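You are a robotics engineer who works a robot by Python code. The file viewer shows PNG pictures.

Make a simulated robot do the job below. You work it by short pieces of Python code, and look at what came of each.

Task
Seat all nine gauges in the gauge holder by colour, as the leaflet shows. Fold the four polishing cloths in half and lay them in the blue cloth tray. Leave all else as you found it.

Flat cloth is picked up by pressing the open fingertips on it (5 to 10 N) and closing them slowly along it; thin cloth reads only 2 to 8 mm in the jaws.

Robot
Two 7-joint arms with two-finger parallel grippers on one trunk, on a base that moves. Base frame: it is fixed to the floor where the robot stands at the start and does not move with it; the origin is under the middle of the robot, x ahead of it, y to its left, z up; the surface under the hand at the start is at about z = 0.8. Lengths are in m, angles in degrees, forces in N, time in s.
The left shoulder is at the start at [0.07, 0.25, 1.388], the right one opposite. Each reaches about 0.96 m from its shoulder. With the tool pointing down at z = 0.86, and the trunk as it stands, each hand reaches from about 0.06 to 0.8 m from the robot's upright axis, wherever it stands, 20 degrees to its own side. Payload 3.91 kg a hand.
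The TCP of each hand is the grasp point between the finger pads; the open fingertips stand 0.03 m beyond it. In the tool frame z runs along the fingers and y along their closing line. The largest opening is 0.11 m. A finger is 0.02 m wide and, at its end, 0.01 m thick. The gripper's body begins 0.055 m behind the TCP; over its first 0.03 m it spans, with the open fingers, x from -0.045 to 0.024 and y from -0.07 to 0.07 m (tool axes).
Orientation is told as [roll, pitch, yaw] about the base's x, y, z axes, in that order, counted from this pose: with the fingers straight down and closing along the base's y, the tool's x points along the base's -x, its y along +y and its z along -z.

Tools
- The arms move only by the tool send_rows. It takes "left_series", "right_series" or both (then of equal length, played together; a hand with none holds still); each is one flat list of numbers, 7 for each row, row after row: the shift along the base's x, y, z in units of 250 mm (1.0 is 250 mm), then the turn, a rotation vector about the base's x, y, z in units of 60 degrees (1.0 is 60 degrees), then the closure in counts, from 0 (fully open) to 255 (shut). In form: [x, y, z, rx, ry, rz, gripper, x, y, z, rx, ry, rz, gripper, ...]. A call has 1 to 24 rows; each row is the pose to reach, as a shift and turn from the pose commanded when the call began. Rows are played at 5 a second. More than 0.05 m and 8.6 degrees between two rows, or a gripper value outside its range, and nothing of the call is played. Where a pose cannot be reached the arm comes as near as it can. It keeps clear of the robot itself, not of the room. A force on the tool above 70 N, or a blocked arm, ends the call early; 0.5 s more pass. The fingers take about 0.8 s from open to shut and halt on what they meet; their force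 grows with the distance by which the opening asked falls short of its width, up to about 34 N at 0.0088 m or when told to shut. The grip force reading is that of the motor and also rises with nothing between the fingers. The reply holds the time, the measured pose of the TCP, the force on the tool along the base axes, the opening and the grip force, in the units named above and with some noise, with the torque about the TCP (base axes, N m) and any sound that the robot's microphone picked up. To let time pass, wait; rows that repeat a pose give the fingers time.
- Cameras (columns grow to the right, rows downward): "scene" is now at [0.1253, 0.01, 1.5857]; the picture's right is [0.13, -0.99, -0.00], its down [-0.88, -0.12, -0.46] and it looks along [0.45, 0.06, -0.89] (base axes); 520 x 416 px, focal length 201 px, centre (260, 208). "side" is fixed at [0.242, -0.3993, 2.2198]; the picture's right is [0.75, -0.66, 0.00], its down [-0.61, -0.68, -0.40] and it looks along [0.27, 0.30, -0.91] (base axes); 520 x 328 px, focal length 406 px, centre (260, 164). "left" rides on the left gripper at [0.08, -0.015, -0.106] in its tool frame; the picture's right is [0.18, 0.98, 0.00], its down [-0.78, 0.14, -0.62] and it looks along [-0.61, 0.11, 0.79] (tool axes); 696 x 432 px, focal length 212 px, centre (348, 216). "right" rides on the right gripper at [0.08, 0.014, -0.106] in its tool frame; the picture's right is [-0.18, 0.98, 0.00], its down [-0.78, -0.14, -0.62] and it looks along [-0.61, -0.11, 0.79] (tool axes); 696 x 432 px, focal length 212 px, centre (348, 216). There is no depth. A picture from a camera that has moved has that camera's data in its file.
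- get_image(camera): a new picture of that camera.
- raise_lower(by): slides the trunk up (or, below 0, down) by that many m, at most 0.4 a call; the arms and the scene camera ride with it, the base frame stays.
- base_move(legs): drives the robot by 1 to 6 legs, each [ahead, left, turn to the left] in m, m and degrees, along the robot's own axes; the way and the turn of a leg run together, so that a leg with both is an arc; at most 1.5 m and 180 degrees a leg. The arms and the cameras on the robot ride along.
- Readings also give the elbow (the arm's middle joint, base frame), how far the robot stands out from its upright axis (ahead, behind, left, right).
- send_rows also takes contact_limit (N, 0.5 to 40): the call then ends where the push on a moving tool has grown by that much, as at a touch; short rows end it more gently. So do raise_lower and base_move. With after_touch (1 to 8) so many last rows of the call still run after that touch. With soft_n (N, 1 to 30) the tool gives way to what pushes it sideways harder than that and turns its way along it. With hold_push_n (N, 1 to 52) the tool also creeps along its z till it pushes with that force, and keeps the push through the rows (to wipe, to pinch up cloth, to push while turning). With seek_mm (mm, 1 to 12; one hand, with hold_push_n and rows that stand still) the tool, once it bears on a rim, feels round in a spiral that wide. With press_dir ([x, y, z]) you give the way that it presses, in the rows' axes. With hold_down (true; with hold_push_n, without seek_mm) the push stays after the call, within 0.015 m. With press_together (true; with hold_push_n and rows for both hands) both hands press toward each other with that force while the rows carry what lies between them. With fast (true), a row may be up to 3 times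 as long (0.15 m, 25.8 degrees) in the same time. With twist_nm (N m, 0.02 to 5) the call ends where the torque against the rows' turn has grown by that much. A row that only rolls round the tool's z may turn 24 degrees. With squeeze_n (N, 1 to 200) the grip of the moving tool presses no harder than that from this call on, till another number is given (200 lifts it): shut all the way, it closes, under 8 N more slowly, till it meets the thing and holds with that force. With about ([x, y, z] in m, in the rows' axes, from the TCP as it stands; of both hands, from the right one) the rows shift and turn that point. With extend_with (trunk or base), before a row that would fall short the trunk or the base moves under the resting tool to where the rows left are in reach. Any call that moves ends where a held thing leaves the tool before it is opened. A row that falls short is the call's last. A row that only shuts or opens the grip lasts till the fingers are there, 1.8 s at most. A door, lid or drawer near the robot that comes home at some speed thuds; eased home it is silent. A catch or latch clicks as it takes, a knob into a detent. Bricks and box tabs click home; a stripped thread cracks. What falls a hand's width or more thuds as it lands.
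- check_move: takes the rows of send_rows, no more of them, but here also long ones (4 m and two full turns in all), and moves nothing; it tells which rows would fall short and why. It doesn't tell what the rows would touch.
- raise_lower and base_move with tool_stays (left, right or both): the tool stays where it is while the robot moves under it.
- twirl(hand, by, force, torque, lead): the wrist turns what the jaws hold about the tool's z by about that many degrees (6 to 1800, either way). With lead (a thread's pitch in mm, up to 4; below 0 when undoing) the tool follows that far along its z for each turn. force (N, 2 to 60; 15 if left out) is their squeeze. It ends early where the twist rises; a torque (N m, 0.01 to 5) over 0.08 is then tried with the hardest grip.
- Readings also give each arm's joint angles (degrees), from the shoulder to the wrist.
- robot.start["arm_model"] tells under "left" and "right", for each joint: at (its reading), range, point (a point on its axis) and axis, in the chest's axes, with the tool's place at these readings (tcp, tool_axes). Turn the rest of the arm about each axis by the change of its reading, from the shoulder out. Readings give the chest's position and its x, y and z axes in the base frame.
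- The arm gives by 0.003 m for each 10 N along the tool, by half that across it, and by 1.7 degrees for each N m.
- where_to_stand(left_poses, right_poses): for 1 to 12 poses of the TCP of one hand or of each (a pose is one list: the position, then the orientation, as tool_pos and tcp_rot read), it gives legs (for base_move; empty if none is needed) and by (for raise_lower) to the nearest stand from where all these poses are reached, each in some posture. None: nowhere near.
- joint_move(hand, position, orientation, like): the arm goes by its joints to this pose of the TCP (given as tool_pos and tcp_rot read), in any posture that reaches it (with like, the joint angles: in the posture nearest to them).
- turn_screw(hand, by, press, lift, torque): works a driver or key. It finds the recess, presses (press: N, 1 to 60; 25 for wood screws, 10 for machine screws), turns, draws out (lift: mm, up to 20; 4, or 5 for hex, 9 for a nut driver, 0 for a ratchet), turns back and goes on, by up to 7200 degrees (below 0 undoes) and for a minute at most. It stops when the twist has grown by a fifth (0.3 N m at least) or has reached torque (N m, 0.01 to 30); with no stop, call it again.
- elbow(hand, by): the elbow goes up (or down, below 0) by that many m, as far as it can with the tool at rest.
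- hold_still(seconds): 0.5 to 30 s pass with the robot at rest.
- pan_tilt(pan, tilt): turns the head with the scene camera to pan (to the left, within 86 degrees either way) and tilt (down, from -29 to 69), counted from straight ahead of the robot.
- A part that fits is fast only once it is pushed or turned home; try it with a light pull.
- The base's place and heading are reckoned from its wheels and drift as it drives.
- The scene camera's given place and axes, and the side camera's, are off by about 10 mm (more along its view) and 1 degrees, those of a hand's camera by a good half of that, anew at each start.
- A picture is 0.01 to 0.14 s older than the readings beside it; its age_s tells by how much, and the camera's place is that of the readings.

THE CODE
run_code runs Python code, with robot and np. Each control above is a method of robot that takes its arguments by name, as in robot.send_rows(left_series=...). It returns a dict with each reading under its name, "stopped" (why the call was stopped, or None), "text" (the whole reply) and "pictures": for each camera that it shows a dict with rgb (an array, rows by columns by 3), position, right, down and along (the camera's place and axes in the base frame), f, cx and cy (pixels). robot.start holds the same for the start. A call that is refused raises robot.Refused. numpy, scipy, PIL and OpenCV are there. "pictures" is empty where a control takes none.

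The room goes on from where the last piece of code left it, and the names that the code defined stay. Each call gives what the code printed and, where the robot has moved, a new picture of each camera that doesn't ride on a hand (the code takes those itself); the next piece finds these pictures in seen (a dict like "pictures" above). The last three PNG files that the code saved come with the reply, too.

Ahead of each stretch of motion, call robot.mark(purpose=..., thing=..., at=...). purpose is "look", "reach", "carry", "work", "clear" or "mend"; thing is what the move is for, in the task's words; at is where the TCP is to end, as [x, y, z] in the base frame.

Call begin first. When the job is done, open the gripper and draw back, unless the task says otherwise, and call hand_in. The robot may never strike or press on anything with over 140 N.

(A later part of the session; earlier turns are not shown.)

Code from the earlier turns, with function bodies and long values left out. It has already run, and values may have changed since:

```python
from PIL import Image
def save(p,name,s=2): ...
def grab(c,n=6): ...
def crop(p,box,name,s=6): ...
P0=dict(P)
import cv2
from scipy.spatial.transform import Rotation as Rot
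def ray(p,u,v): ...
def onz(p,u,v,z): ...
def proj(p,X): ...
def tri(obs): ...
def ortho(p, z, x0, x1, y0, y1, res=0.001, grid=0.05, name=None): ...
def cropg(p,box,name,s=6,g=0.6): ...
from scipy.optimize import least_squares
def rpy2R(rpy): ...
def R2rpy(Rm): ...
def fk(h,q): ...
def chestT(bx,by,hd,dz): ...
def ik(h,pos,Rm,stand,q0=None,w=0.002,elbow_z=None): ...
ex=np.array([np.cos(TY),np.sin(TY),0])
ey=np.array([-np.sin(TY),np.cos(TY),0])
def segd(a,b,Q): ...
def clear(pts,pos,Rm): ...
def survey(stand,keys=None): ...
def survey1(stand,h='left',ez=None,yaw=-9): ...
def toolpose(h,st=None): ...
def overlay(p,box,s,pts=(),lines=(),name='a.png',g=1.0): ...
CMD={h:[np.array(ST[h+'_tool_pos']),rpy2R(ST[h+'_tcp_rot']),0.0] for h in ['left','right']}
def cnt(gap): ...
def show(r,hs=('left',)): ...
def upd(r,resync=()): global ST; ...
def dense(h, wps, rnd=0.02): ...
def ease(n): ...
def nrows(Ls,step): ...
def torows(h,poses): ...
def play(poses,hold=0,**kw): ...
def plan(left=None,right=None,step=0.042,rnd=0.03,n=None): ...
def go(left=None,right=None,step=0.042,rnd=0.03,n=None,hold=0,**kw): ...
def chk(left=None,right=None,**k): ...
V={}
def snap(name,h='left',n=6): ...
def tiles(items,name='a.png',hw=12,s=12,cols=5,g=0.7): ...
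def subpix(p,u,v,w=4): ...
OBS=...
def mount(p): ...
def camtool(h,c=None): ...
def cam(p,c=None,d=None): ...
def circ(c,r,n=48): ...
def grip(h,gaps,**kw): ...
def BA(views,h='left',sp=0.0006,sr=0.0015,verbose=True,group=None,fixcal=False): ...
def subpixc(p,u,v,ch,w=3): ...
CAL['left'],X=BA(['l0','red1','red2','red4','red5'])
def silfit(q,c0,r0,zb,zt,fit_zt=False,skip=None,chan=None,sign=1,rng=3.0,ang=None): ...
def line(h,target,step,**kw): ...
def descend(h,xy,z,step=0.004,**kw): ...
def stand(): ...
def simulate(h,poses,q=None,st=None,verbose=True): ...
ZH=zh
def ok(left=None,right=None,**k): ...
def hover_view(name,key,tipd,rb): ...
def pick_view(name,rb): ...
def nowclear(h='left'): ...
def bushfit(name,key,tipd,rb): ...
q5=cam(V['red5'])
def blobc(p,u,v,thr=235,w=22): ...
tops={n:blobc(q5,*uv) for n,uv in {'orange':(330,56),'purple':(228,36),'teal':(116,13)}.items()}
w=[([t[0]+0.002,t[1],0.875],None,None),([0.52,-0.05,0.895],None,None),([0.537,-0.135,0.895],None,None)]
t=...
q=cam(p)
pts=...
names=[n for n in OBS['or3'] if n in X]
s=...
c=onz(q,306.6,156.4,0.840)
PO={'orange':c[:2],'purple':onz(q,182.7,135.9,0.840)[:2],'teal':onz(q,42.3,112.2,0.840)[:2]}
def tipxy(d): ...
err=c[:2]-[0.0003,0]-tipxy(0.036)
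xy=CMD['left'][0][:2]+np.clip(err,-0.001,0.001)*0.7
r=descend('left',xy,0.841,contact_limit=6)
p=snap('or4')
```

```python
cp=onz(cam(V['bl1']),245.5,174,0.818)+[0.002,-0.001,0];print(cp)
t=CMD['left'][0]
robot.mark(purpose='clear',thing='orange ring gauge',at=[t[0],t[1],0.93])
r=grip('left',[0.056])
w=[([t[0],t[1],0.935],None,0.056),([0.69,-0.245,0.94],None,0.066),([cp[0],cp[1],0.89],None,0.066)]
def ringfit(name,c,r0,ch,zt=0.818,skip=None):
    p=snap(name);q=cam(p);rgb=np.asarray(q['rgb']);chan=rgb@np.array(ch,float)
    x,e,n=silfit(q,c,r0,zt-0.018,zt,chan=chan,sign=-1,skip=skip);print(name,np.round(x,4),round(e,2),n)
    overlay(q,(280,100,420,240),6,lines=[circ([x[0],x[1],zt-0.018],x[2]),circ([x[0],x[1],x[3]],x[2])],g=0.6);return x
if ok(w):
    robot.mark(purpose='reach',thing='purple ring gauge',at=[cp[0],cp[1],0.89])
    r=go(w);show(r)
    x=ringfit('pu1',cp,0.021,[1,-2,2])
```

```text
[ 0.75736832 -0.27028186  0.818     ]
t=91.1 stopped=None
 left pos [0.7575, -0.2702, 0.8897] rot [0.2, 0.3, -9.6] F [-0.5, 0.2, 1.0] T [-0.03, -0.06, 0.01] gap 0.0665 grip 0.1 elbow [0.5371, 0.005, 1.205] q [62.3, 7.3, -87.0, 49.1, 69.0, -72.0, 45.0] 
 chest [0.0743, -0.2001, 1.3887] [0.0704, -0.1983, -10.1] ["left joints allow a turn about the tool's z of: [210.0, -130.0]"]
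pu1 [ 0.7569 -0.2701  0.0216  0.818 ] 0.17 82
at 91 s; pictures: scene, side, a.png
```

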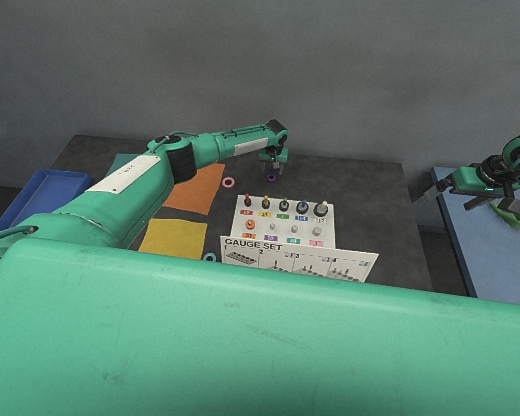

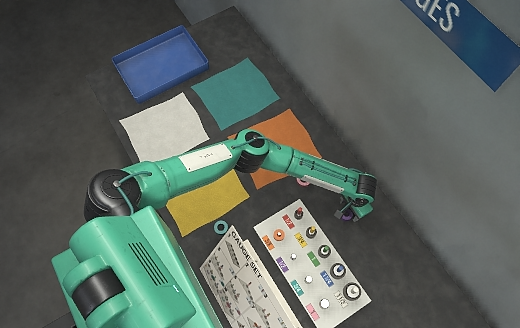

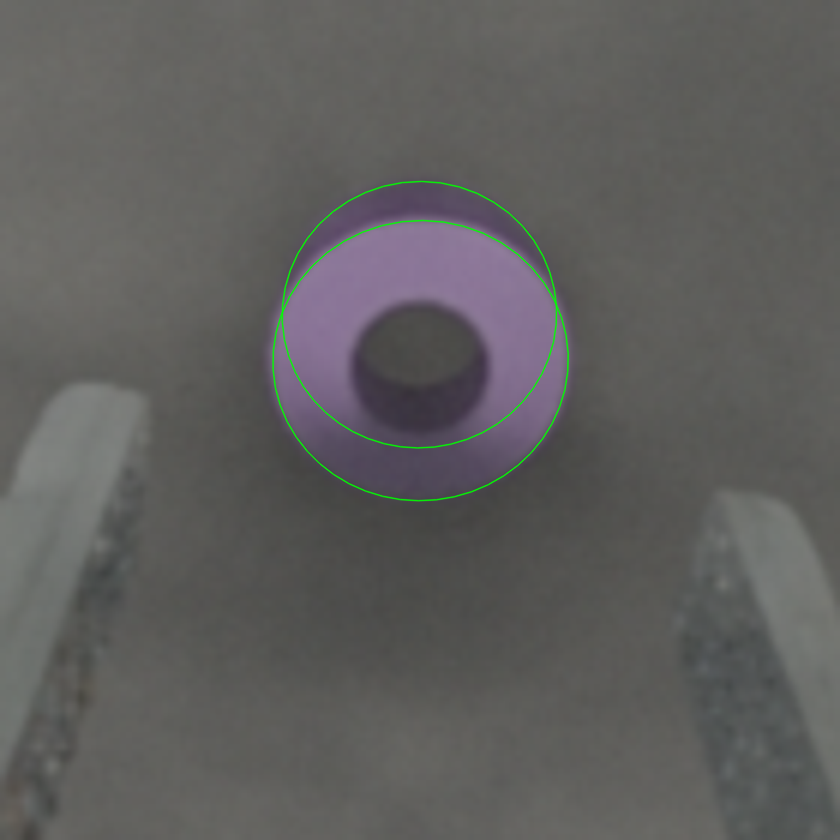

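```python
robot.mark(purpose='reach',thing='purple ring gauge',at=[x[0],x[1],0.835])
r=go([([x[0],x[1],0.835],None,0.058)],step=0.022);show(r)
x2=ringfit('pu2',x,0.0216,[1,-2,2]);t,Rm=toolpose('left')
if np.linalg.norm(x2[:2]-t[:2])<0.0025:
    t=CMD['left'][0]
    r=grip('left',[0.05,0.043,0.0]);show(r)
    c=PO['purple']
    w=[([t[0],t[1],0.875],None,None),([0.69,-0.268,0.945],None,None),([0.565,-0.265,0.945],None,None),([c[0]+0.025,c[1]-0.004,0.897],None,None)]
    if 0.037<r['left_finger_gap']<0.046 and ok(w):
        robot.mark(purpose='carry',thing='purple ring gauge',at=[c[0],c[1],0.89])
        r=go(w,rnd=0.025);show(r);nowclear()
        p=snap('pu3');q=cam(p);t,Rm=toolpose('left')
        overlay(q,(290,90,410,230),8,lines=[circ([*c,0.840],0.0061),circ(t+Rm@[0,0,0.017],0.0216),circ(t+Rm@[0,0,0.035],0.0216)],g=1.0);
```

```text
t=92.3 stopped=None
 left pos [0.7571, -0.2702, 0.8344] rot [-0.1, 0.1, -9.6] F [-0.3, 0.1, 0.3] T [-0.01, -0.04, 0.01] gap 0.0595 grip 0.2 elbow [0.5209, -0.0259, 1.184] q [59.1, 2.5, -88.5, 37.7, 70.0, -65.8, 39.6] 
 chest [0.0742, -0.2002, 1.3885] [0.0704, -0.1983, -10.1] ["left joints allow a turn about the tool's z of: [210.0, -130.0]"]
pu2 [ 0.7561 -0.2695  0.0215  0.818 ] 0.2 70
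t=98.7 stopped=None
 left pos [0.7572, -0.2704, 0.8344] rot [0.2, 0.3, -9.6] F [-0.5, 0.3, 0.2] T [-0.04, -0.08, 0.01] gap 0.0428 grip 22.1 elbow [0.5211, -0.0281, 1.1841] q [59.1, 2.3, -88.5, 37.3, 70.0, -66.1, 39.4] 
 chest [0.0745, -0.2003, 1.3885] [0.0704, -0.1983, -10.1] ["left joints allow a turn about the tool's z of: [210.0, -130.0]"]
t=102.0 stopped=None
 left pos [0.5347, -0.2611, 0.8974] rot [-0.1, 0.2, -9.6] F [-0.1, 0.1, -1.1] T [-0.03, -0.02, 0.0] gap 0.0428 grip 22.3 elbow [0.5181, 0.101, 1.1792] q [56.9, 20.6, -95.1, 95.7, 56.8, -77.5, 80.8] 
 chest [0.0738, -0.1998, 1.3885] [0.0704, -0.1983, -10.1] ["left joints allow a turn about the tool's z of: [260.0, -140.0]"]
arm/cam clearance to leaflet (np.float64(0.097), np.float64(0.078))
at 102 s; pictures: scene, side, a.png
```

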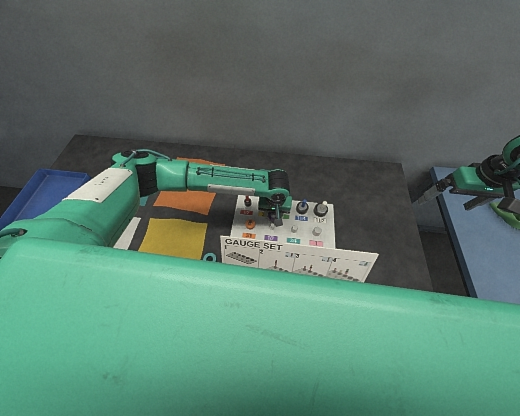

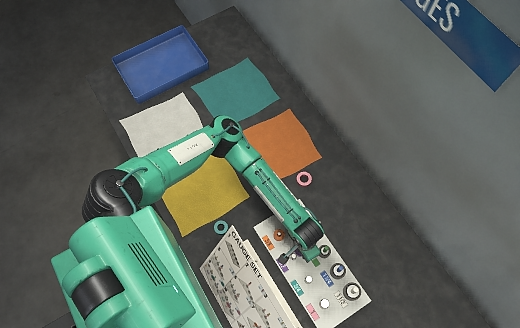

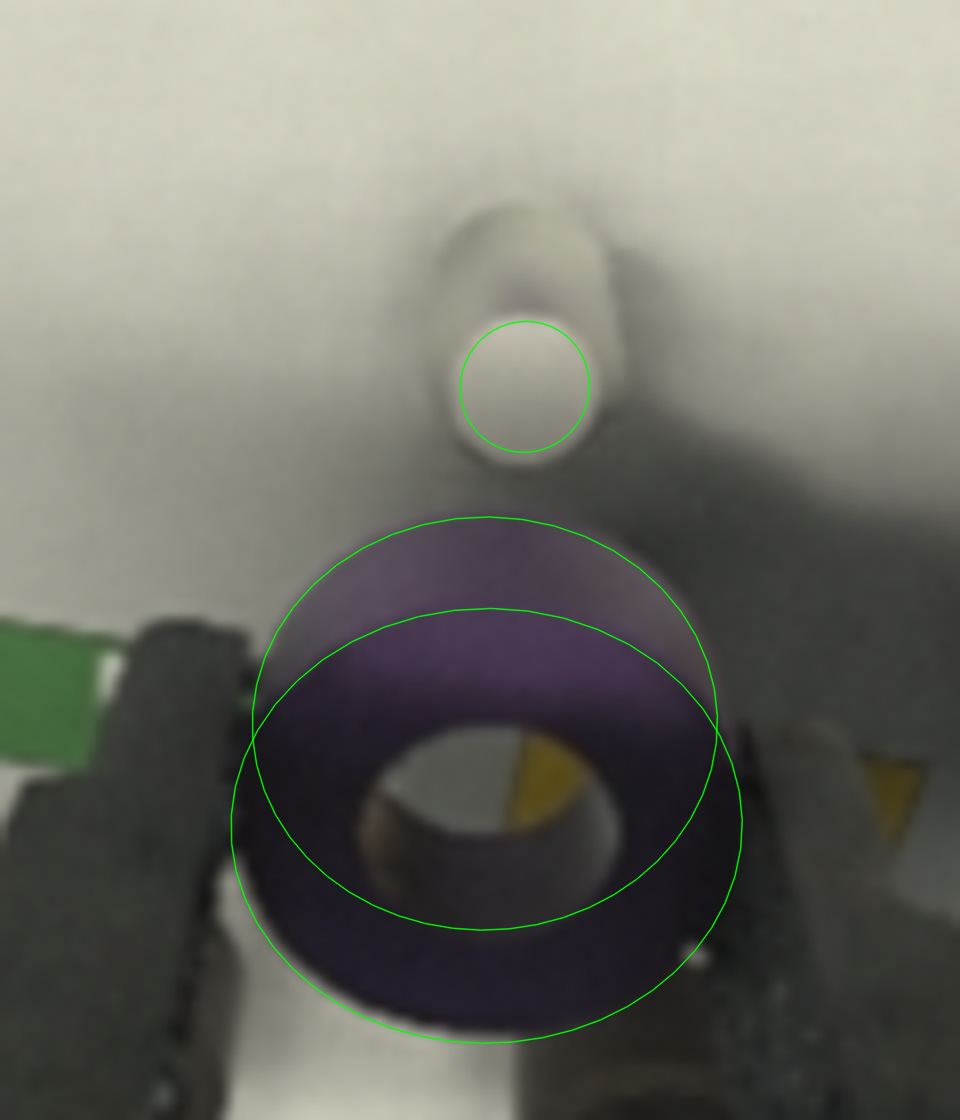

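```python
def seat_ring(c,thing,d):
    robot.mark(purpose='carry',thing=thing,at=[c[0],c[1],0.846])
    r=go([([c[0],c[1],0.892],None,None),([c[0],c[1],0.881],None,None)],step=0.018,rnd=0.008)
    err=np.array(c[:2])-tipxy(d);print('err',err)
    xy=CMD['left'][0][:2]+np.clip(err,-0.001,0.001)*0.7
    robot.mark(purpose='work',thing=thing,at=[c[0],c[1],0.846])
    r=descend('left',xy,0.840,contact_limit=6);show(r);nowclear()
    p=snap('tmp',n=3);cropg(p,(280,110,420,250),'b.png',6,0.6);return r
r=seat_ring([0.5101,-0.2577],'purple ring gauge',0.035)
if r['left_tool_pos'][2]<0.85:
    t=CMD['left'][0]
    robot.mark(purpose='clear',thing='purple ring gauge',at=[t[0],t[1],0.89])
    r=grip('left',[0.06])
    w=[([t[0],t[1],0.895],None,0.06),([0.53,-0.03,0.90],None,0.07),([0.45,0.0,0.895],None,0.07),([0.391,-0.009,0.875],None,0.068)]
    o=simulate('left',plan(w)['left'])
    simulate('left',[(np.array([0.391,-0.009,0.834]),CMD['left'][1],0)])
```

```text
err [-0.00042958  0.00015004]
!! stop/off stopped in row 11 (left hand): the force on the tool changed by as much as was asked; the commanded pose now lies on the row's line, as far along as the tool got []
t=105.9 stopped=stopped in row 11 (left hand): the force on the tool changed by as much as was asked; the commanded pose now lies on the row's line, as far along as the tool got
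 left pos [0.5103, -0.2578, 0.8455] rot [-0.1, 0.1, -9.6] F [-0.1, -0.3, 0.1] T [0.0, -0.07, 0.0] gap 0.0428 grip 22.3 elbow [0.5001, 0.0961, 1.153] q [52.3, 19.5, -97.6, 92.6, 52.1, -73.5, 81.8] 
 chest [0.0739, -0.2001, 1.3895] [0.0704, -0.1983, -10.1] ["left joints allow a turn about the tool's z of: [270.0, -140.0]", "stopped in row 11 (left hand): the force on the tool changed by as much as was asked; the commanded pose now lies on the row's line, as far along as the tool got"]
arm/cam clearance to leaflet (np.float64(0.063), np.float64(0.082))
min clear arm 0.036 cam 0.047 body 0.023, max err 0.0000; end q [  45.   57. -104.  126.   36.  -67.   84.] elbow [0.399 0.327 1.221]
min clear arm 0.036 cam 0.064 body 0.034, max err 0.0000; end q [  43.   54. -106.  119.   34.  -63.   84.] elbow [0.403 0.314 1.206]
at 107 s; pictures: scene, side, b.png
```

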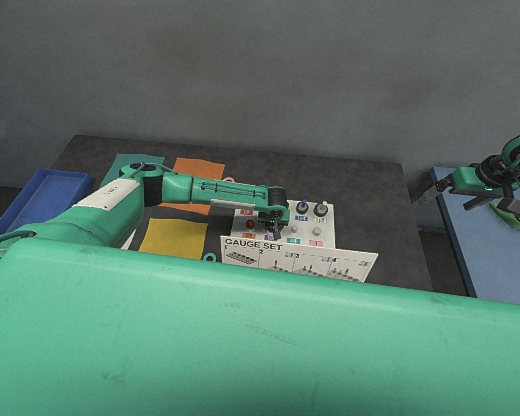

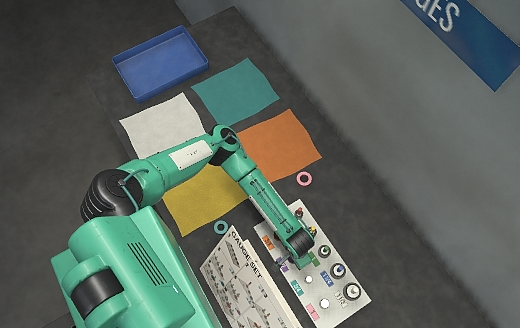

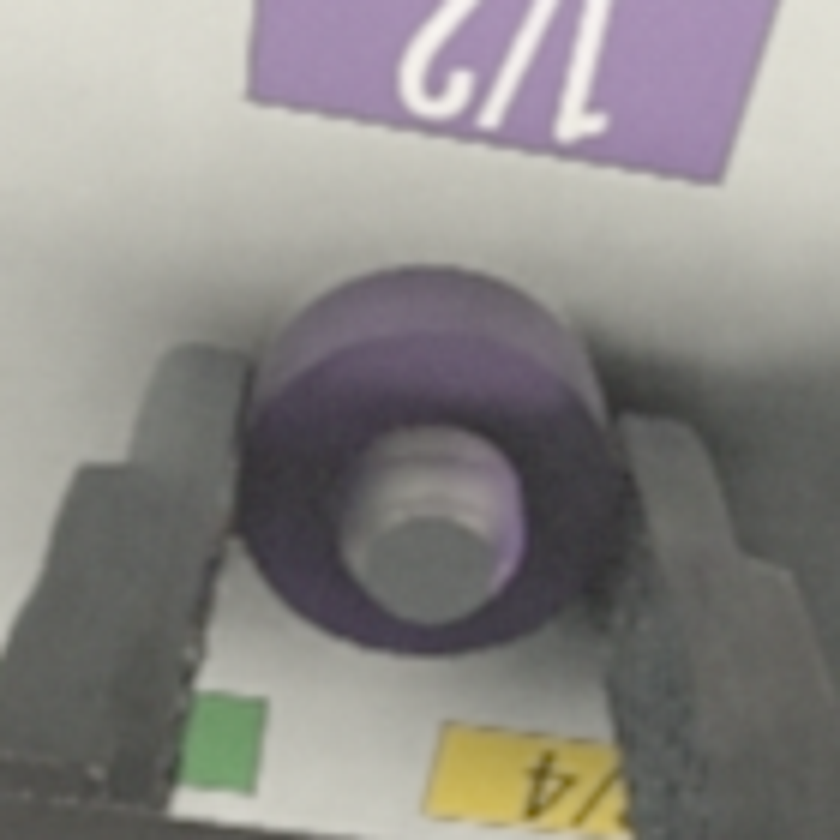

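```python
ct=camtool('left')
def onplane(p,u,v,k,val):
    o,d=ray(p,u,v);return o+d*(val-o[k])/d[k]
print('black lower edge',onplane(ct,199,233,2,-0.055),onplane(ct,503,270,2,-0.055))
print('black upper',onplane(ct,159,284,0,0.028),onplane(ct,540,321,0,0.028))
for xx in (0.028,0.035): print('green',onplane(ct,160,296,0,xx),onplane(ct,537,329,0,xx),onplane(ct,64,415,0,xx),onplane(ct,606,431,0,xx))
q1,q2=cam(V['yel1']),cam(V['yel2'])
bl=tri([(q1,244,10),(q2,204,68.5)]);print('bottom corner',bl)
print('base far-left',tri([(q1,260,185.5),(cam(V['or1']),246.5,127),(cam(V['or3']),401,4.5)]))
b0=bl[0]
for qq,uv in ((q1,(45,417)),(q1,(160,180)),(q2,(12,430)),(q2,(110,230))):
    o,d=ray(qq,*uv);X_=o+d*((b0-o)@ey)/(d@ey);print(np.round(X_,4))
print('teal lateral',(np.array([0.3905,-0.0094,0])-b0)@ey)
```

```text
black lower edge [ 0.02311648 -0.05397989 -0.055     ] [ 0.02338991  0.05246993 -0.055     ]
black upper [ 0.028      -0.0501848  -0.07635915] [ 0.028       0.04702544 -0.07637703]
green [ 0.028      -0.04819731 -0.07910798] [ 0.028       0.04424697 -0.07872044] [ 0.028      -0.04885458 -0.09814838] [ 0.028       0.04431184 -0.09784423]
green [ 0.035      -0.04348031 -0.08274515] [ 0.035       0.03565323 -0.08241341] [ 0.035      -0.04404294 -0.09904398] [ 0.035       0.03570876 -0.09878363]
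bottom corner (array([ 0.24352494, -0.06919144,  0.79650225]), [array([-0.2, -0.3]), array([0.3, 0.3])])
base far-left (array([ 0.43464581, -0.10063104,  0.7995355 ]), [array([-0.6, -0.1]), array([ 0.4, -0.3]), array([0.6, 1.1])])
[ 0.3918 -0.0935  1.0611]
[ 0.336  -0.0843  0.9624]
[ 0.337  -0.0845  0.9628]
[ 0.2986 -0.0782  0.9023]
teal lateral 0.08275725670723245
at 107 s; pictures: none, as the robot has not moved
```

```python
LT=np.array([0.392,-0.0935,1.062]);LB=np.array([0.2435,-0.0692,0.80])
LEAF=np.array([LB+(LT-LB)*a-ey*b for a in np.linspace(0,1,16) for b in np.linspace(0,0.46,47)])
t=CMD['left'][0]
w=[([t[0],t[1],0.895],None,0.06),([0.535,-0.02,0.90],None,0.068),([0.45,0.005,0.885],None,0.068),([0.391,-0.009,0.868],None,0.068)]
o=simulate('left',plan(w)['left'])
if ok(w):
    robot.mark(purpose='reach',thing='teal ring gauge',at=[0.391,-0.009,0.868])
    r=go(w);show(r);nowclear()
    x=ringfit('te1',[0.391,-0.009],0.0245,[-1.5,1.5,0.5],zt=0.816)
```

```text
min clear arm 0.030 cam 0.047 body 0.018, max err 0.0000; end q [  44.   57. -104.  125.   36.  -67.   84.] elbow [0.398 0.325 1.218]
t=110.0 stopped=None
 left pos [0.391, -0.0079, 0.8686] rot [0.1, 0.0, -9.3] F [-0.2, 0.2, 0.3] T [-0.01, -0.03, 0.01] gap 0.0687 grip 0.0 elbow [0.397, 0.328, 1.2181] q [43.9, 56.9, -103.5, 125.0, 35.2, -67.3, 84.2] 
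 chest [0.073, -0.1985, 1.3896] [0.0704, -0.1983, -10.1] ["left joints allow a turn about the tool's z of: [280.0, -180.0]"]
arm/cam clearance to leaflet (np.float64(0.031), np.float64(0.063))
te1 [ 0.39   -0.0092  0.0243  0.816 ] 0.12 83
at 110 s; pictures: scene, side, a.png
```

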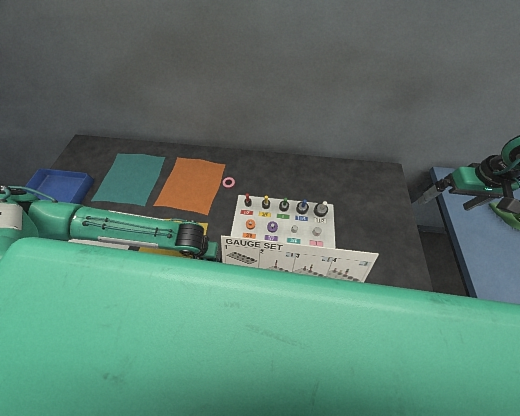

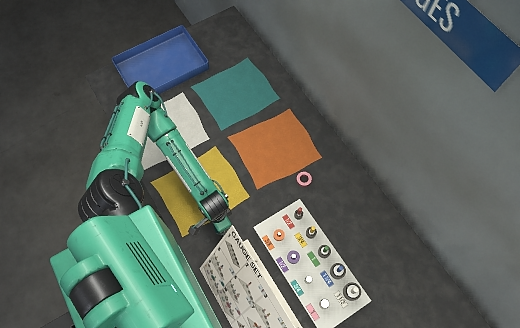

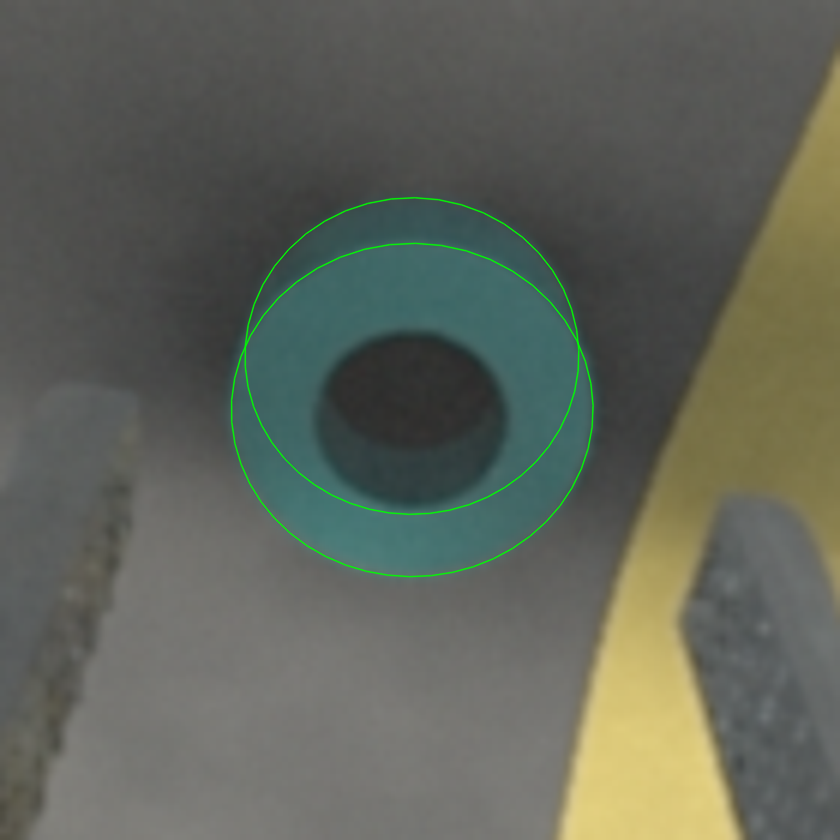

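```python
robot.mark(purpose='reach',thing='teal ring gauge',at=[x[0],x[1],0.834])
r=go([([x[0],x[1]-0.0005,0.8335],None,0.063)],step=0.018);show(r)
x2=ringfit('te2',x,0.0243,[-1.5,1.5,0.5],zt=0.816);t,Rm=toolpose('left')
if np.linalg.norm(x2[:2]-t[:2])<0.0025:
    t=CMD['left'][0]
    r=grip('left',[0.055,0.049,0.0]);show(r)
    c=PO['teal']
    w=[([t[0]+0.002,t[1]+0.001,0.862],None,None),([0.46,0.005,0.885],None,None),([0.555,-0.03,0.90],None,None),([c[0]+0.028,c[1]-0.004,0.897],None,None)]
    o=simulate('left',plan(w)['left']+[(np.array([c[0],c[1],0.846]),CMD['left'][1],0)])
    if 0.043<r['left_finger_gap']<0.052 and ok(w):
        robot.mark(purpose='carry',thing='teal ring gauge',at=[c[0],c[1],0.89])
        r=go(w,rnd=0.025);show(r);nowclear()
        p=snap('te3');q=cam(p);t,Rm=toolpose('left')
        overlay(q,(290,90,410,230),8,lines=[circ([*c,0.840],0.0097),circ(t+Rm@[0,0,0.0175],0.0243),circ(t+Rm@[0,0,0.0355],0.0243)],g=1.0);
```

```text
t=110.8 stopped=None
 left pos [0.3894, -0.0088, 0.8336] rot [0.2, 0.1, -9.3] F [-0.3, 0.0, 0.5] T [0.0, -0.04, 0.01] gap 0.0631 grip 0.0 elbow [0.3949, 0.3182, 1.2001] q [41.1, 54.5, -103.6, 119.8, 33.2, -64.4, 84.0] 
 chest [0.073, -0.1985, 1.3896] [0.0704, -0.1983, -10.1] ["left joints allow a turn about the tool's z of: [280.0, -180.0]"]
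te2 [ 0.3898 -0.0093  0.0242  0.816 ] 0.11 84
t=112.4 stopped=None
 left pos [0.3893, -0.0088, 0.8343] rot [-0.2, 0.2, -9.3] F [0.2, -0.9, 1.4] T [0.0, -0.08, 0.0] gap 0.0483 grip 20.0 elbow [0.3948, 0.3189, 1.201] q [41.1, 54.7, -103.5, 119.9, 33.5, -64.1, 83.7] 
 chest [0.0728, -0.1987, 1.3896] [0.0704, -0.1984, -10.1] ["left joints allow a turn about the tool's z of: [280.0, -180.0]"]
min clear arm 0.029 cam 0.058 body 0.026, max err 0.0000; end q [ 52.   7. -97.  82.  53. -75.  83.] elbow [0.496 0.009 1.141]
t=116.0 stopped=None
 left pos [0.5214, -0.3509, 0.8974] rot [-0.1, -0.1, -9.6] F [-0.2, 0.3, -1.5] T [-0.03, -0.02, 0.01] gap 0.0483 grip 20.7 elbow [0.5148, 0.014, 1.1691] q [56.5, 8.1, -94.7, 85.6, 56.8, -79.1, 82.7] 
 chest [0.0737, -0.2006, 1.3903] [0.0704, -0.1983, -10.1] ["left joints allow a turn about the tool's z of: [260.0, -120.0]"]
arm/cam clearance to leaflet (np.float64(0.094), np.float64(0.077))
at 116 s; pictures: scene, side, a.png
```

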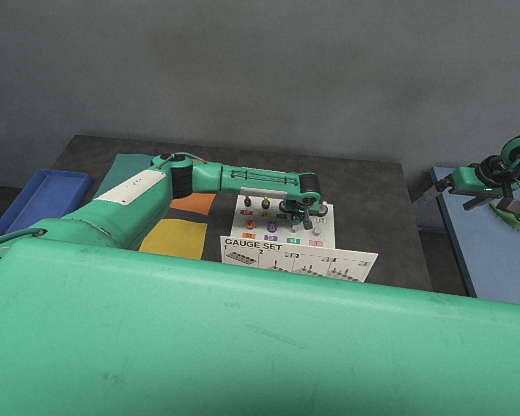

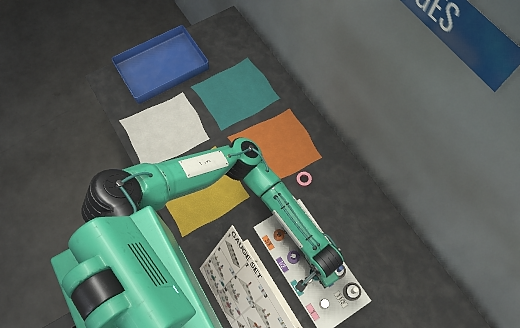

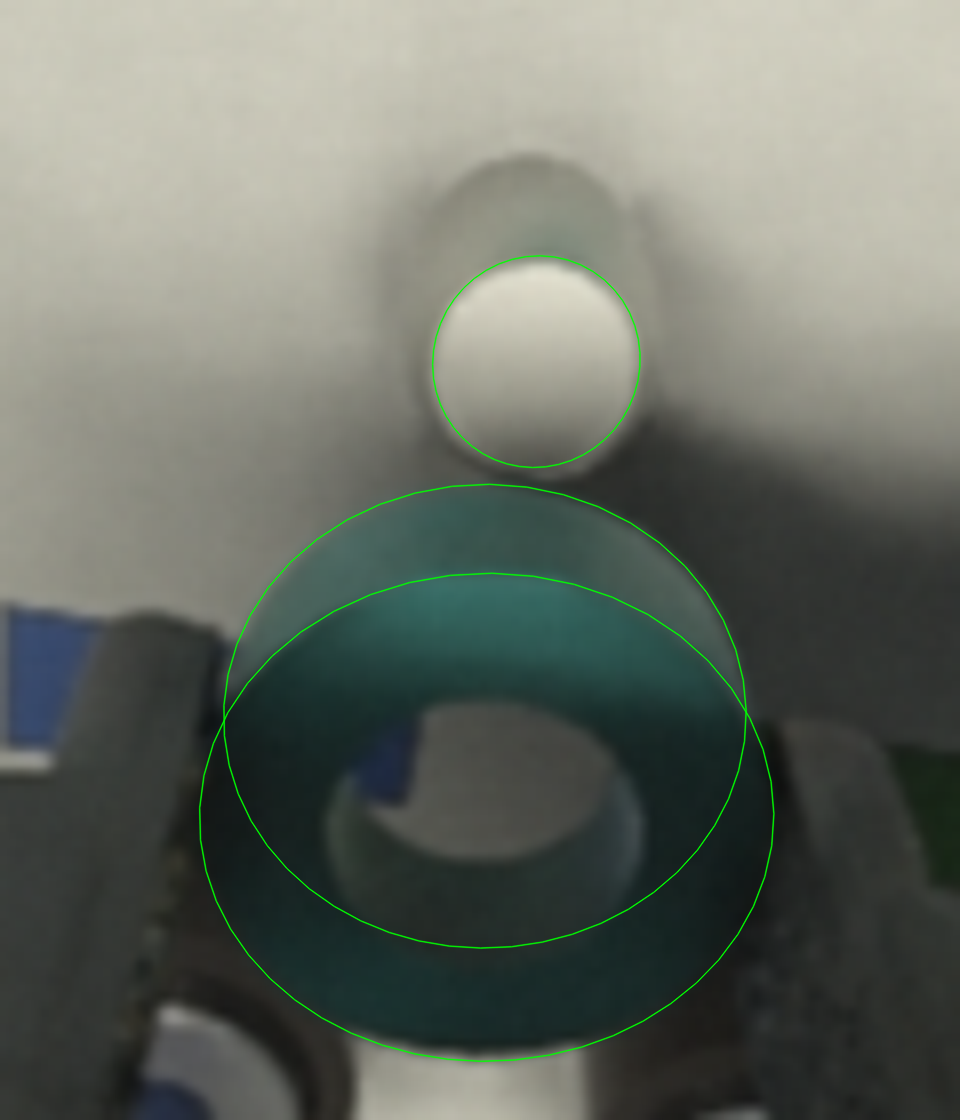

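```python
r=seat_ring([0.4950,-0.3466],'teal ring gauge',0.0355)
cp=onz(cam(V['bl1']),417.2,159.5,0.818)+[0.002,-0.001,0];print(cp)
if r['left_tool_pos'][2]<0.85:
    t=CMD['left'][0]
    robot.mark(purpose='clear',thing='teal ring gauge',at=[t[0],t[1],0.93])
    r=grip('left',[0.064])
    w=[([t[0],t[1],0.90],None,0.064),([0.54,-0.29,0.94],None,0.07),([0.68,-0.13,0.94],None,0.075),([cp[0],cp[1],0.89],None,0.078)]
    if ok(w):
        robot.mark(purpose='reach',thing='pink ring gauge',at=[cp[0],cp[1],0.89])
        r=go(w);show(r)
        x=ringfit('pi1',cp,0.028,[2,-1,0],skip=lambda u,v:u>372)
```

```text
err [ 0.00044924 -0.00022858]
!! stop/off stopped in row 11 (left hand): the force on the tool changed by as much as was asked; the commanded pose now lies on the row's line, as far along as the tool got ['left']
t=119.9 stopped=stopped in row 11 (left hand): the force on the tool changed by as much as was asked; the commanded pose now lies on the row's line, as far along as the tool got
 left pos [0.4947, -0.3471, 0.8473] rot [0.0, 0.0, -9.6] F [-0.1, -0.6, 0.3] T [-0.01, -0.09, 0.0] gap 0.0483 grip 19.6 elbow [0.4979, 0.011, 1.1439] q [52.4, 7.2, -97.6, 83.1, 53.0, -75.3, 84.0] 
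 chest [0.0738, -0.2006, 1.3894] [0.0704, -0.1983, -10.2] ["left joints allow a turn about the tool's z of: [270.0, -120.0]", "stopped in row 11 (left hand): the force on the tool changed by as much as was asked; the commanded pose now lies on the row's line, as far along as the tool got"]
arm/cam clearance to leaflet (np.float64(0.06), np.float64(0.078))
[ 0.73703027 -0.07184723  0.818     ]
t=123.8 stopped=None
 left pos [0.7371, -0.0711, 0.8901] rot [0.1, 0.1, -9.6] F [-0.2, 0.0, 0.2] T [-0.01, -0.02, 0.01] gap 0.0763 grip 0.0 elbow [0.5129, 0.1911, 1.2248] q [61.1, 34.6, -89.5, 73.8, 70.5, -68.4, 43.4] 
 chest [0.0744, -0.1988, 1.3893] [0.0704, -0.1983, -10.1] ["left joints allow a turn about the tool's z of: [210.0, -130.0]"]
pi1 [ 0.7393 -0.0709  0.0278  0.818 ] 0.07 63
at 124 s; pictures: scene, side, b.png, a.png
```

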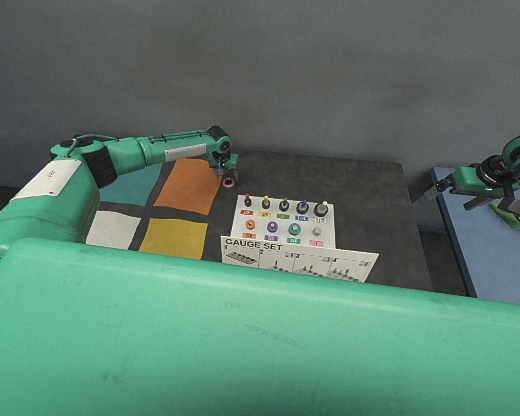

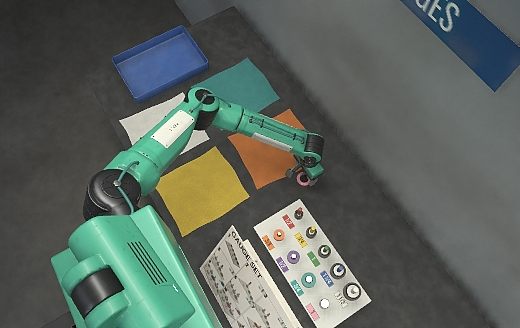

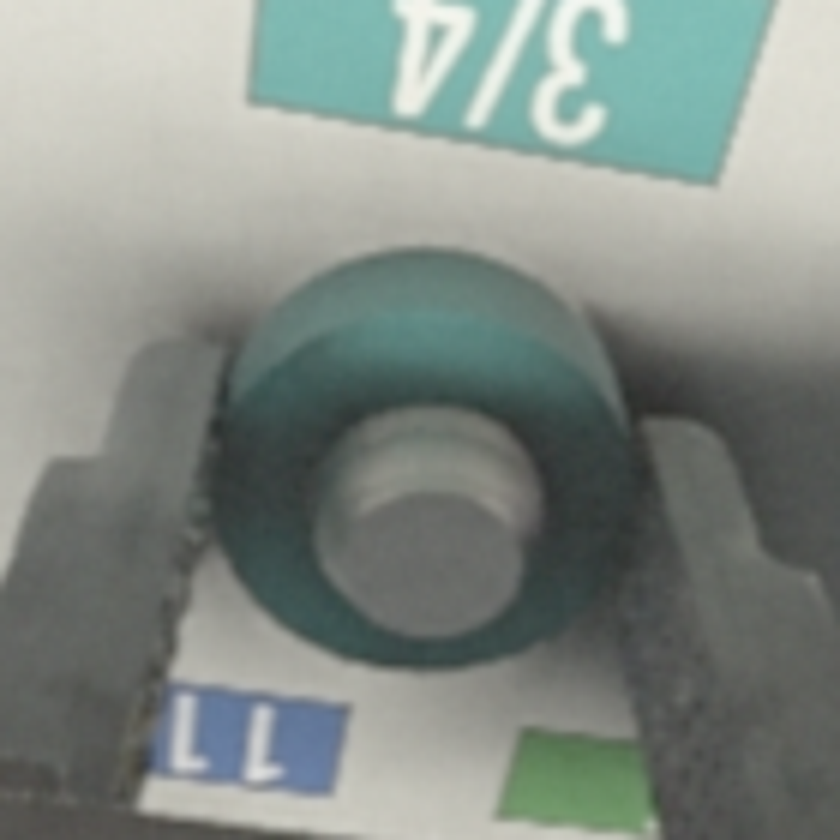

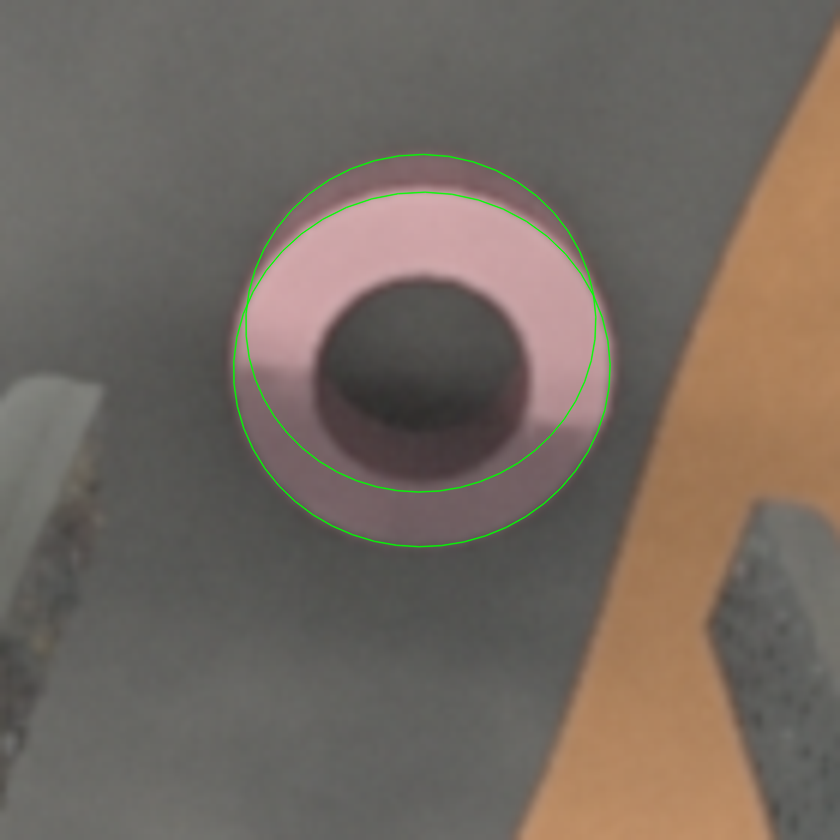

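```python
robot.mark(purpose='reach',thing='pink ring gauge',at=[x[0],x[1],0.835])
r=go([([x[0]-0.0002,x[1]-0.0005,0.835],None,0.069)],step=0.022);show(r)
x2=ringfit('pi2',x,0.0278,[2,-1,0],skip=lambda u,v:u>372);t,Rm=toolpose('left')
PO['pink']=np.array([0.4799,-0.4358])
if np.linalg.norm(x2[:2]-t[:2])<0.0025:
    t=CMD['left'][0]
    r=grip('left',[0.062,0.056,0.0]);show(r)
    c=PO['pink']
    w=[([t[0],t[1],0.875],None,None),([0.68,-0.17,0.945],None,None),([0.54,-0.39,0.945],None,None),([c[0]+0.033,c[1]-0.005,0.899],None,None)]
    o=simulate('left',plan(w)['left']+[(np.array([c[0],c[1],0.846]),CMD['left'][1],0)])
    if 0.05<r['left_finger_gap']<0.059 and ok(w):
        robot.mark(purpose='carry',thing='pink ring gauge',at=[c[0],c[1],0.89])
        r=go(w,rnd=0.025);show(r);nowclear()
        p=snap('pi3');q=cam(p);t,Rm=toolpose('left')
        overlay(q,(290,90,410,230),8,lines=[circ([*c,0.840],0.013),circ(t+Rm@[0,0,0.0175],0.0278),circ(t+Rm@[0,0,0.0355],0.0278)],g=1.0);
```

```text
t=124.9 stopped=None
 left pos [0.7389, -0.0712, 0.8351] rot [0.2, 0.2, -9.7] F [-0.2, 0.1, 0.3] T [-0.01, -0.02, 0.0] gap 0.0701 grip 0.0 elbow [0.5082, 0.168, 1.196] q [57.0, 30.6, -89.4, 65.3, 69.4, -64.0, 39.9] 
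 chest [0.0744, -0.199, 1.3893] [0.0704, -0.1983, -10.1] ["left joints allow a turn about the tool's z of: [210.0, -140.0]"]
pi2 [ 0.739  -0.0704  0.0278  0.818 ] 0.1 58
t=126.5 stopped=None
 left pos [0.7396, -0.0708, 0.8353] rot [0.1, 0.0, -9.7] F [0.7, 0.0, 2.2] T [-0.05, 0.09, 0.01] gap 0.055 grip 20.2 elbow [0.5082, 0.168, 1.196] q [56.9, 30.7, -89.3, 65.3, 69.3, -63.9, 39.8] 
 chest [0.0742, -0.1991, 1.3893] [0.0704, -0.1983, -10.1] ["left joints allow a turn about the tool's z of: [210.0, -140.0]"]
min clear arm 0.056 cam 0.079 body 0.155, max err 0.0000; end q [ 52.  -6. -98.  68.  55. -75.  83.] elbow [ 0.477 -0.081  1.144]
t=130.0 stopped=None
 left pos [0.5131, -0.4406, 0.8992] rot [-0.1, 0.1, -9.7] F [-0.2, 0.0, -1.9] T [-0.01, -0.04, 0.01] gap 0.055 grip 20.3 elbow [0.4999, -0.0761, 1.1721] q [57.0, -5.0, -94.6, 71.4, 58.8, -78.7, 81.4] 
 chest [0.0736, -0.201, 1.3892] [0.0704, -0.1983, -10.1] ["left joints allow a turn about the tool's z of: [260.0, -110.0]"]
arm/cam clearance to leaflet (np.float64(0.093), np.float64(0.081))
at 130 s; pictures: scene, side, a.png
```

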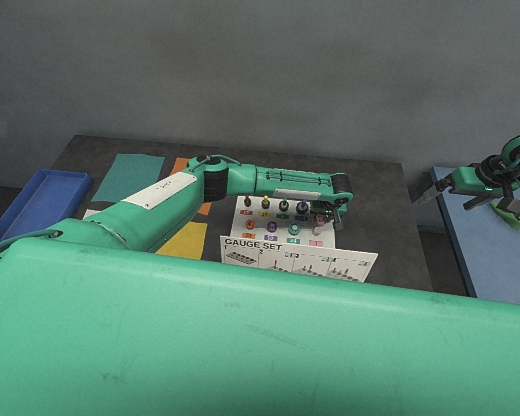

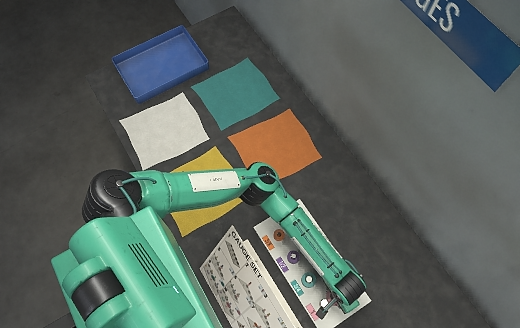

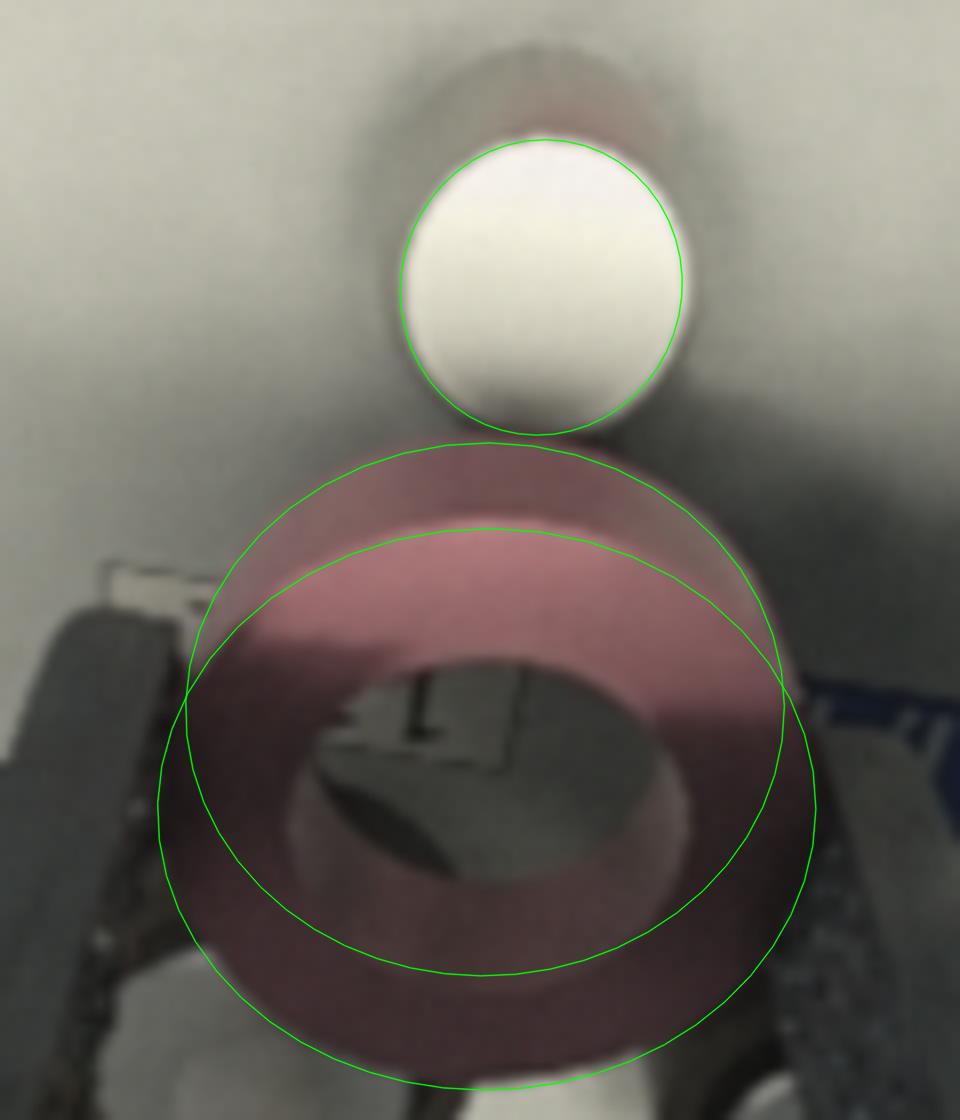

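```python
r=seat_ring([0.4807,-0.4356],'pink ring gauge',0.0355)
if r['left_tool_pos'][2]<0.85:
    t=CMD['left'][0]
    robot.mark(purpose='clear',thing='pink ring gauge',at=[t[0],t[1],0.93])
    r=grip('left',[0.07]);show(r)
S1=grab('side',8);C1=grab('scene',8)
```

```text
err [-0.00042849 -0.00014937]
!! stop/off stopped in row 11 (left hand): the force on the tool changed by as much as was asked; the commanded pose now lies on the row's line, as far along as the tool got []
t=134.0 stopped=stopped in row 11 (left hand): the force on the tool changed by as much as was asked; the commanded pose now lies on the row's line, as far along as the tool got
 left pos [0.4801, -0.4359, 0.8459] rot [0.0, 0.1, -9.7] F [0.0, 0.0, -1.7] T [0.0, -0.01, 0.01] gap 0.0552 grip 20.0 elbow [0.478, -0.0778, 1.1441] q [52.2, -5.9, -97.8, 69.4, 54.9, -75.0, 83.1] 
 chest [0.0737, -0.2012, 1.3889] [0.0704, -0.1983, -10.1] ["left joints allow a turn about the tool's z of: [260.0, -100.0]", "stopped in row 11 (left hand): the force on the tool changed by as much as was asked; the commanded pose now lies on the row's line, as far along as the tool got"]
arm/cam clearance to leaflet (np.float64(0.057), np.float64(0.079))
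t=134.6 stopped=None
 left pos [0.4803, -0.4354, 0.8461] rot [0.0, 0.2, -9.7] F [-0.1, 0.1, 0.3] T [-0.01, 0.0, 0.0] gap 0.0701 grip 0.1 elbow [0.478, -0.0778, 1.1441] q [52.2, -5.8, -97.7, 69.3, 54.9, -75.0, 83.0] 
 chest [0.0733, -0.2008, 1.389] [0.0704, -0.1983, -10.1] ["left joints allow a turn about the tool's z of: [260.0, -100.0]"]
at 135 s; pictures: scene, side, b.png
```

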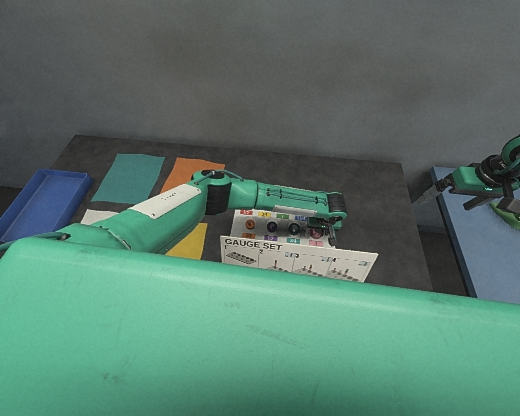

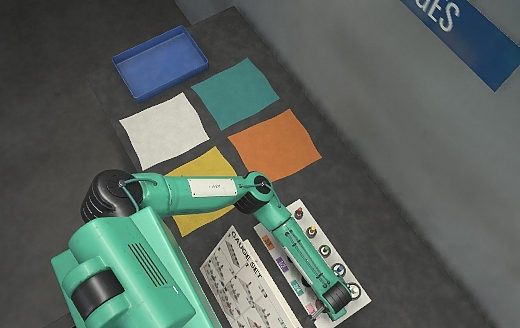

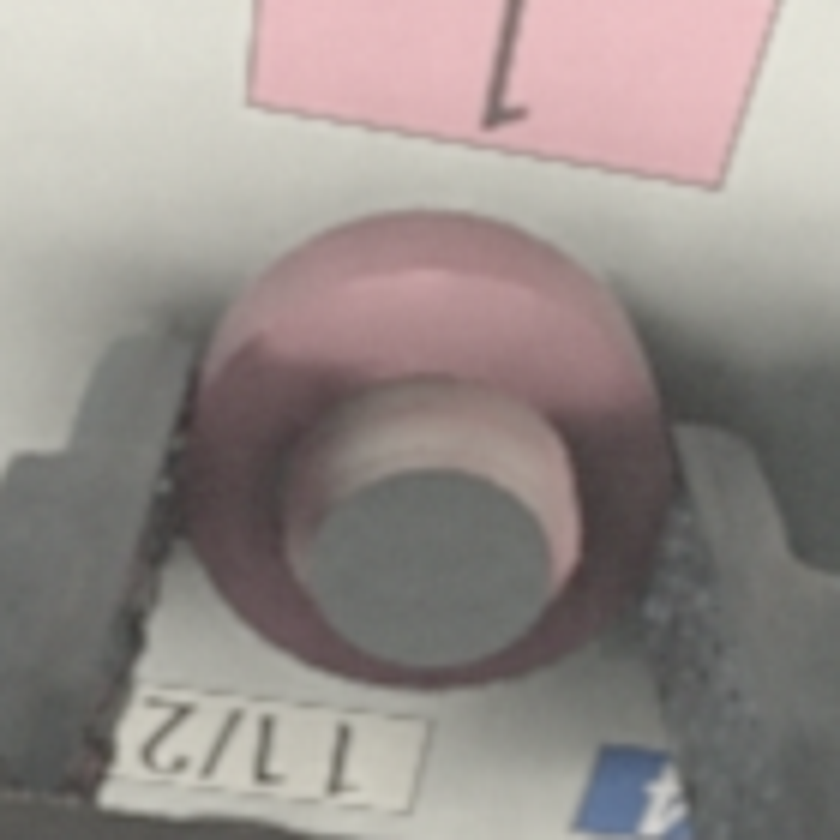

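```python
O=np.array([0.2255,0.0,0.0])+0  # point on the bench's front edge
O=np.array([0.297344,0.438199,0])-ey*((np.array([0.297344,0.438199,0]))@ey)
def W(u,v,z=0.8): return O+ex*u+ey*v+np.array([0,0,z])
def UV(X): X=np.array(X,float);return np.array([(X-O)@ex,(X-O)@ey,X[2]])
print(O)
S0=P0['side']
# side-camera picks (start picture), hand-frame coordinates
pk={'yFR':(S0,750/3,589/3),'yFL':(S0,647/3,438/3),'oNR':(S0,772/3,568/3),'wNL':(S0,357/3,361/3),'hFL':(S0,899/3,597/3),'yNR':(S0,546/3,713/3),'yNL':(S0,451/3,548/3)}
XX=dict(X);XX['yNR']=np.array([0.2659,0.0590,0.80]);XX['yNL']=np.array([0.302,0.307,0.80])
obs=[(XX[n],subpix(p,u,v,3)) for n,(p,u,v) in pk.items()]
obs+=[(np.array([0.7375,-0.0712,0.818]),(912/3,536/3)),(np.array([0.756,-0.27,0.818]),(1039/3,642/3)),(np.array([0.457,-0.008,0.818]),(706/3,644/3)),(np.array([0.8155,-0.146,0.873]),(1007/3,522/3))]
obs+=[(XX['wFL'],subpix(S1,183.5,92.5,3)),(XX['wFR'],subpix(S1,209,140,3)),(np.array([0.5748,-0.4676,0.834]),(1056/3,874/3))]
def adj(p,d):
    q=dict(p);Rr=Rot.from_rotvec(d[:3]).as_matrix()
    q.update(position=np.array(p['position'])+d[3:],right=Rr@p['right'],down=Rr@p['down'],along=Rr@p['along']);return q
s=least_squares(lambda d:np.r_[np.concatenate([proj(adj(S0,d),a)-b for a,b in obs])/0.5,d[:3]/0.02,d[3:]/0.015],np.zeros(6),loss='soft_l1');SD=s.x;print(np.round(SD,4),np.round(s.fun[:-6]*0.5,1))
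def side(n=6): return adj(grab('side',n),SD)
def orthoT(p,z,u0,u1,v0,v1,res=0.001,grid=0.05,name=None,g=0.8):
    us=np.arange(u1,u0,-res);vs=np.arange(v1,v0,-res);U,Vv=np.meshgrid(us,vs,indexing='ij')
    Wd=O+U[...,None]*ex+Vv[...,None]*ey+np.array([0,0,z])
    uv=proj(p,Wd).astype(np.float32)-0.5;dep=(Wd-np.array(p['position']))@np.array(p['along']);uv[dep<0.01]=-100
    im=cv2.remap((255*(np.clip(p['rgb'],0,255)/255.)**g).astype(np.uint8),uv[...,0],uv[...,1],cv2.INTER_CUBIC)
    if grid:
        ov=im.copy()
        for x in np.arange(np.ceil(u0/grid)*grid,u1,grid): r=int(round((u1-x)/res));cv2.line(ov,(0,r),(im.shape[1],r),(0,255,255),1)
        for y in np.arange(np.ceil(v0/grid)*grid,v1,grid): c=int(round((v1-y)/res));cv2.line(ov,(c,0),(c,im.shape[0]),(0,255,255),1)
        im=cv2.addWeighted(im,0.78,ov,0.22,0)
        for x in np.arange(np.ceil(u0/grid)*grid,u1,grid): cv2.putText(im,'%.2f'%x,(2,int(round((u1-x)/res))-2),0,0.45,(255,255,0),1)
        for y in np.arange(np.ceil(v0/grid)*grid,v1,grid): cv2.putText(im,'%.2f'%y,(int(round((v1-y)/res))+2,12),0,0.45,(255,255,0),1)
    if name: Image.fromarray(im).save(name)
    return im
orthoT(adj(S1,SD),0.8,-0.05,0.8,-0.1,1.1,0.0008,name='a.png')
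cropg(S1,(100,15,220,115),'b.png',10,0.8)
cropg(C1,(0,155,110,250),'c.png',10,0.7)
```

```text
[ 0.2196948 -0.0359764  0.       ]
[0.0077 0.0042 0.0016 0.0069 0.0048 0.002 ] [-0.5  0.   0.1  0.1 -0.3 -0.1 -0.1  0.2  0.2  0.   0.  -0.3  0.3 -0.5
  0.   0.1 -0.1  0.1  0.1  0.  -0.2  0.1  0.  -0.2 -0.2  0.4  0.7  0. ]
at 135 s; pictures: a.png, b.png, c.png
```

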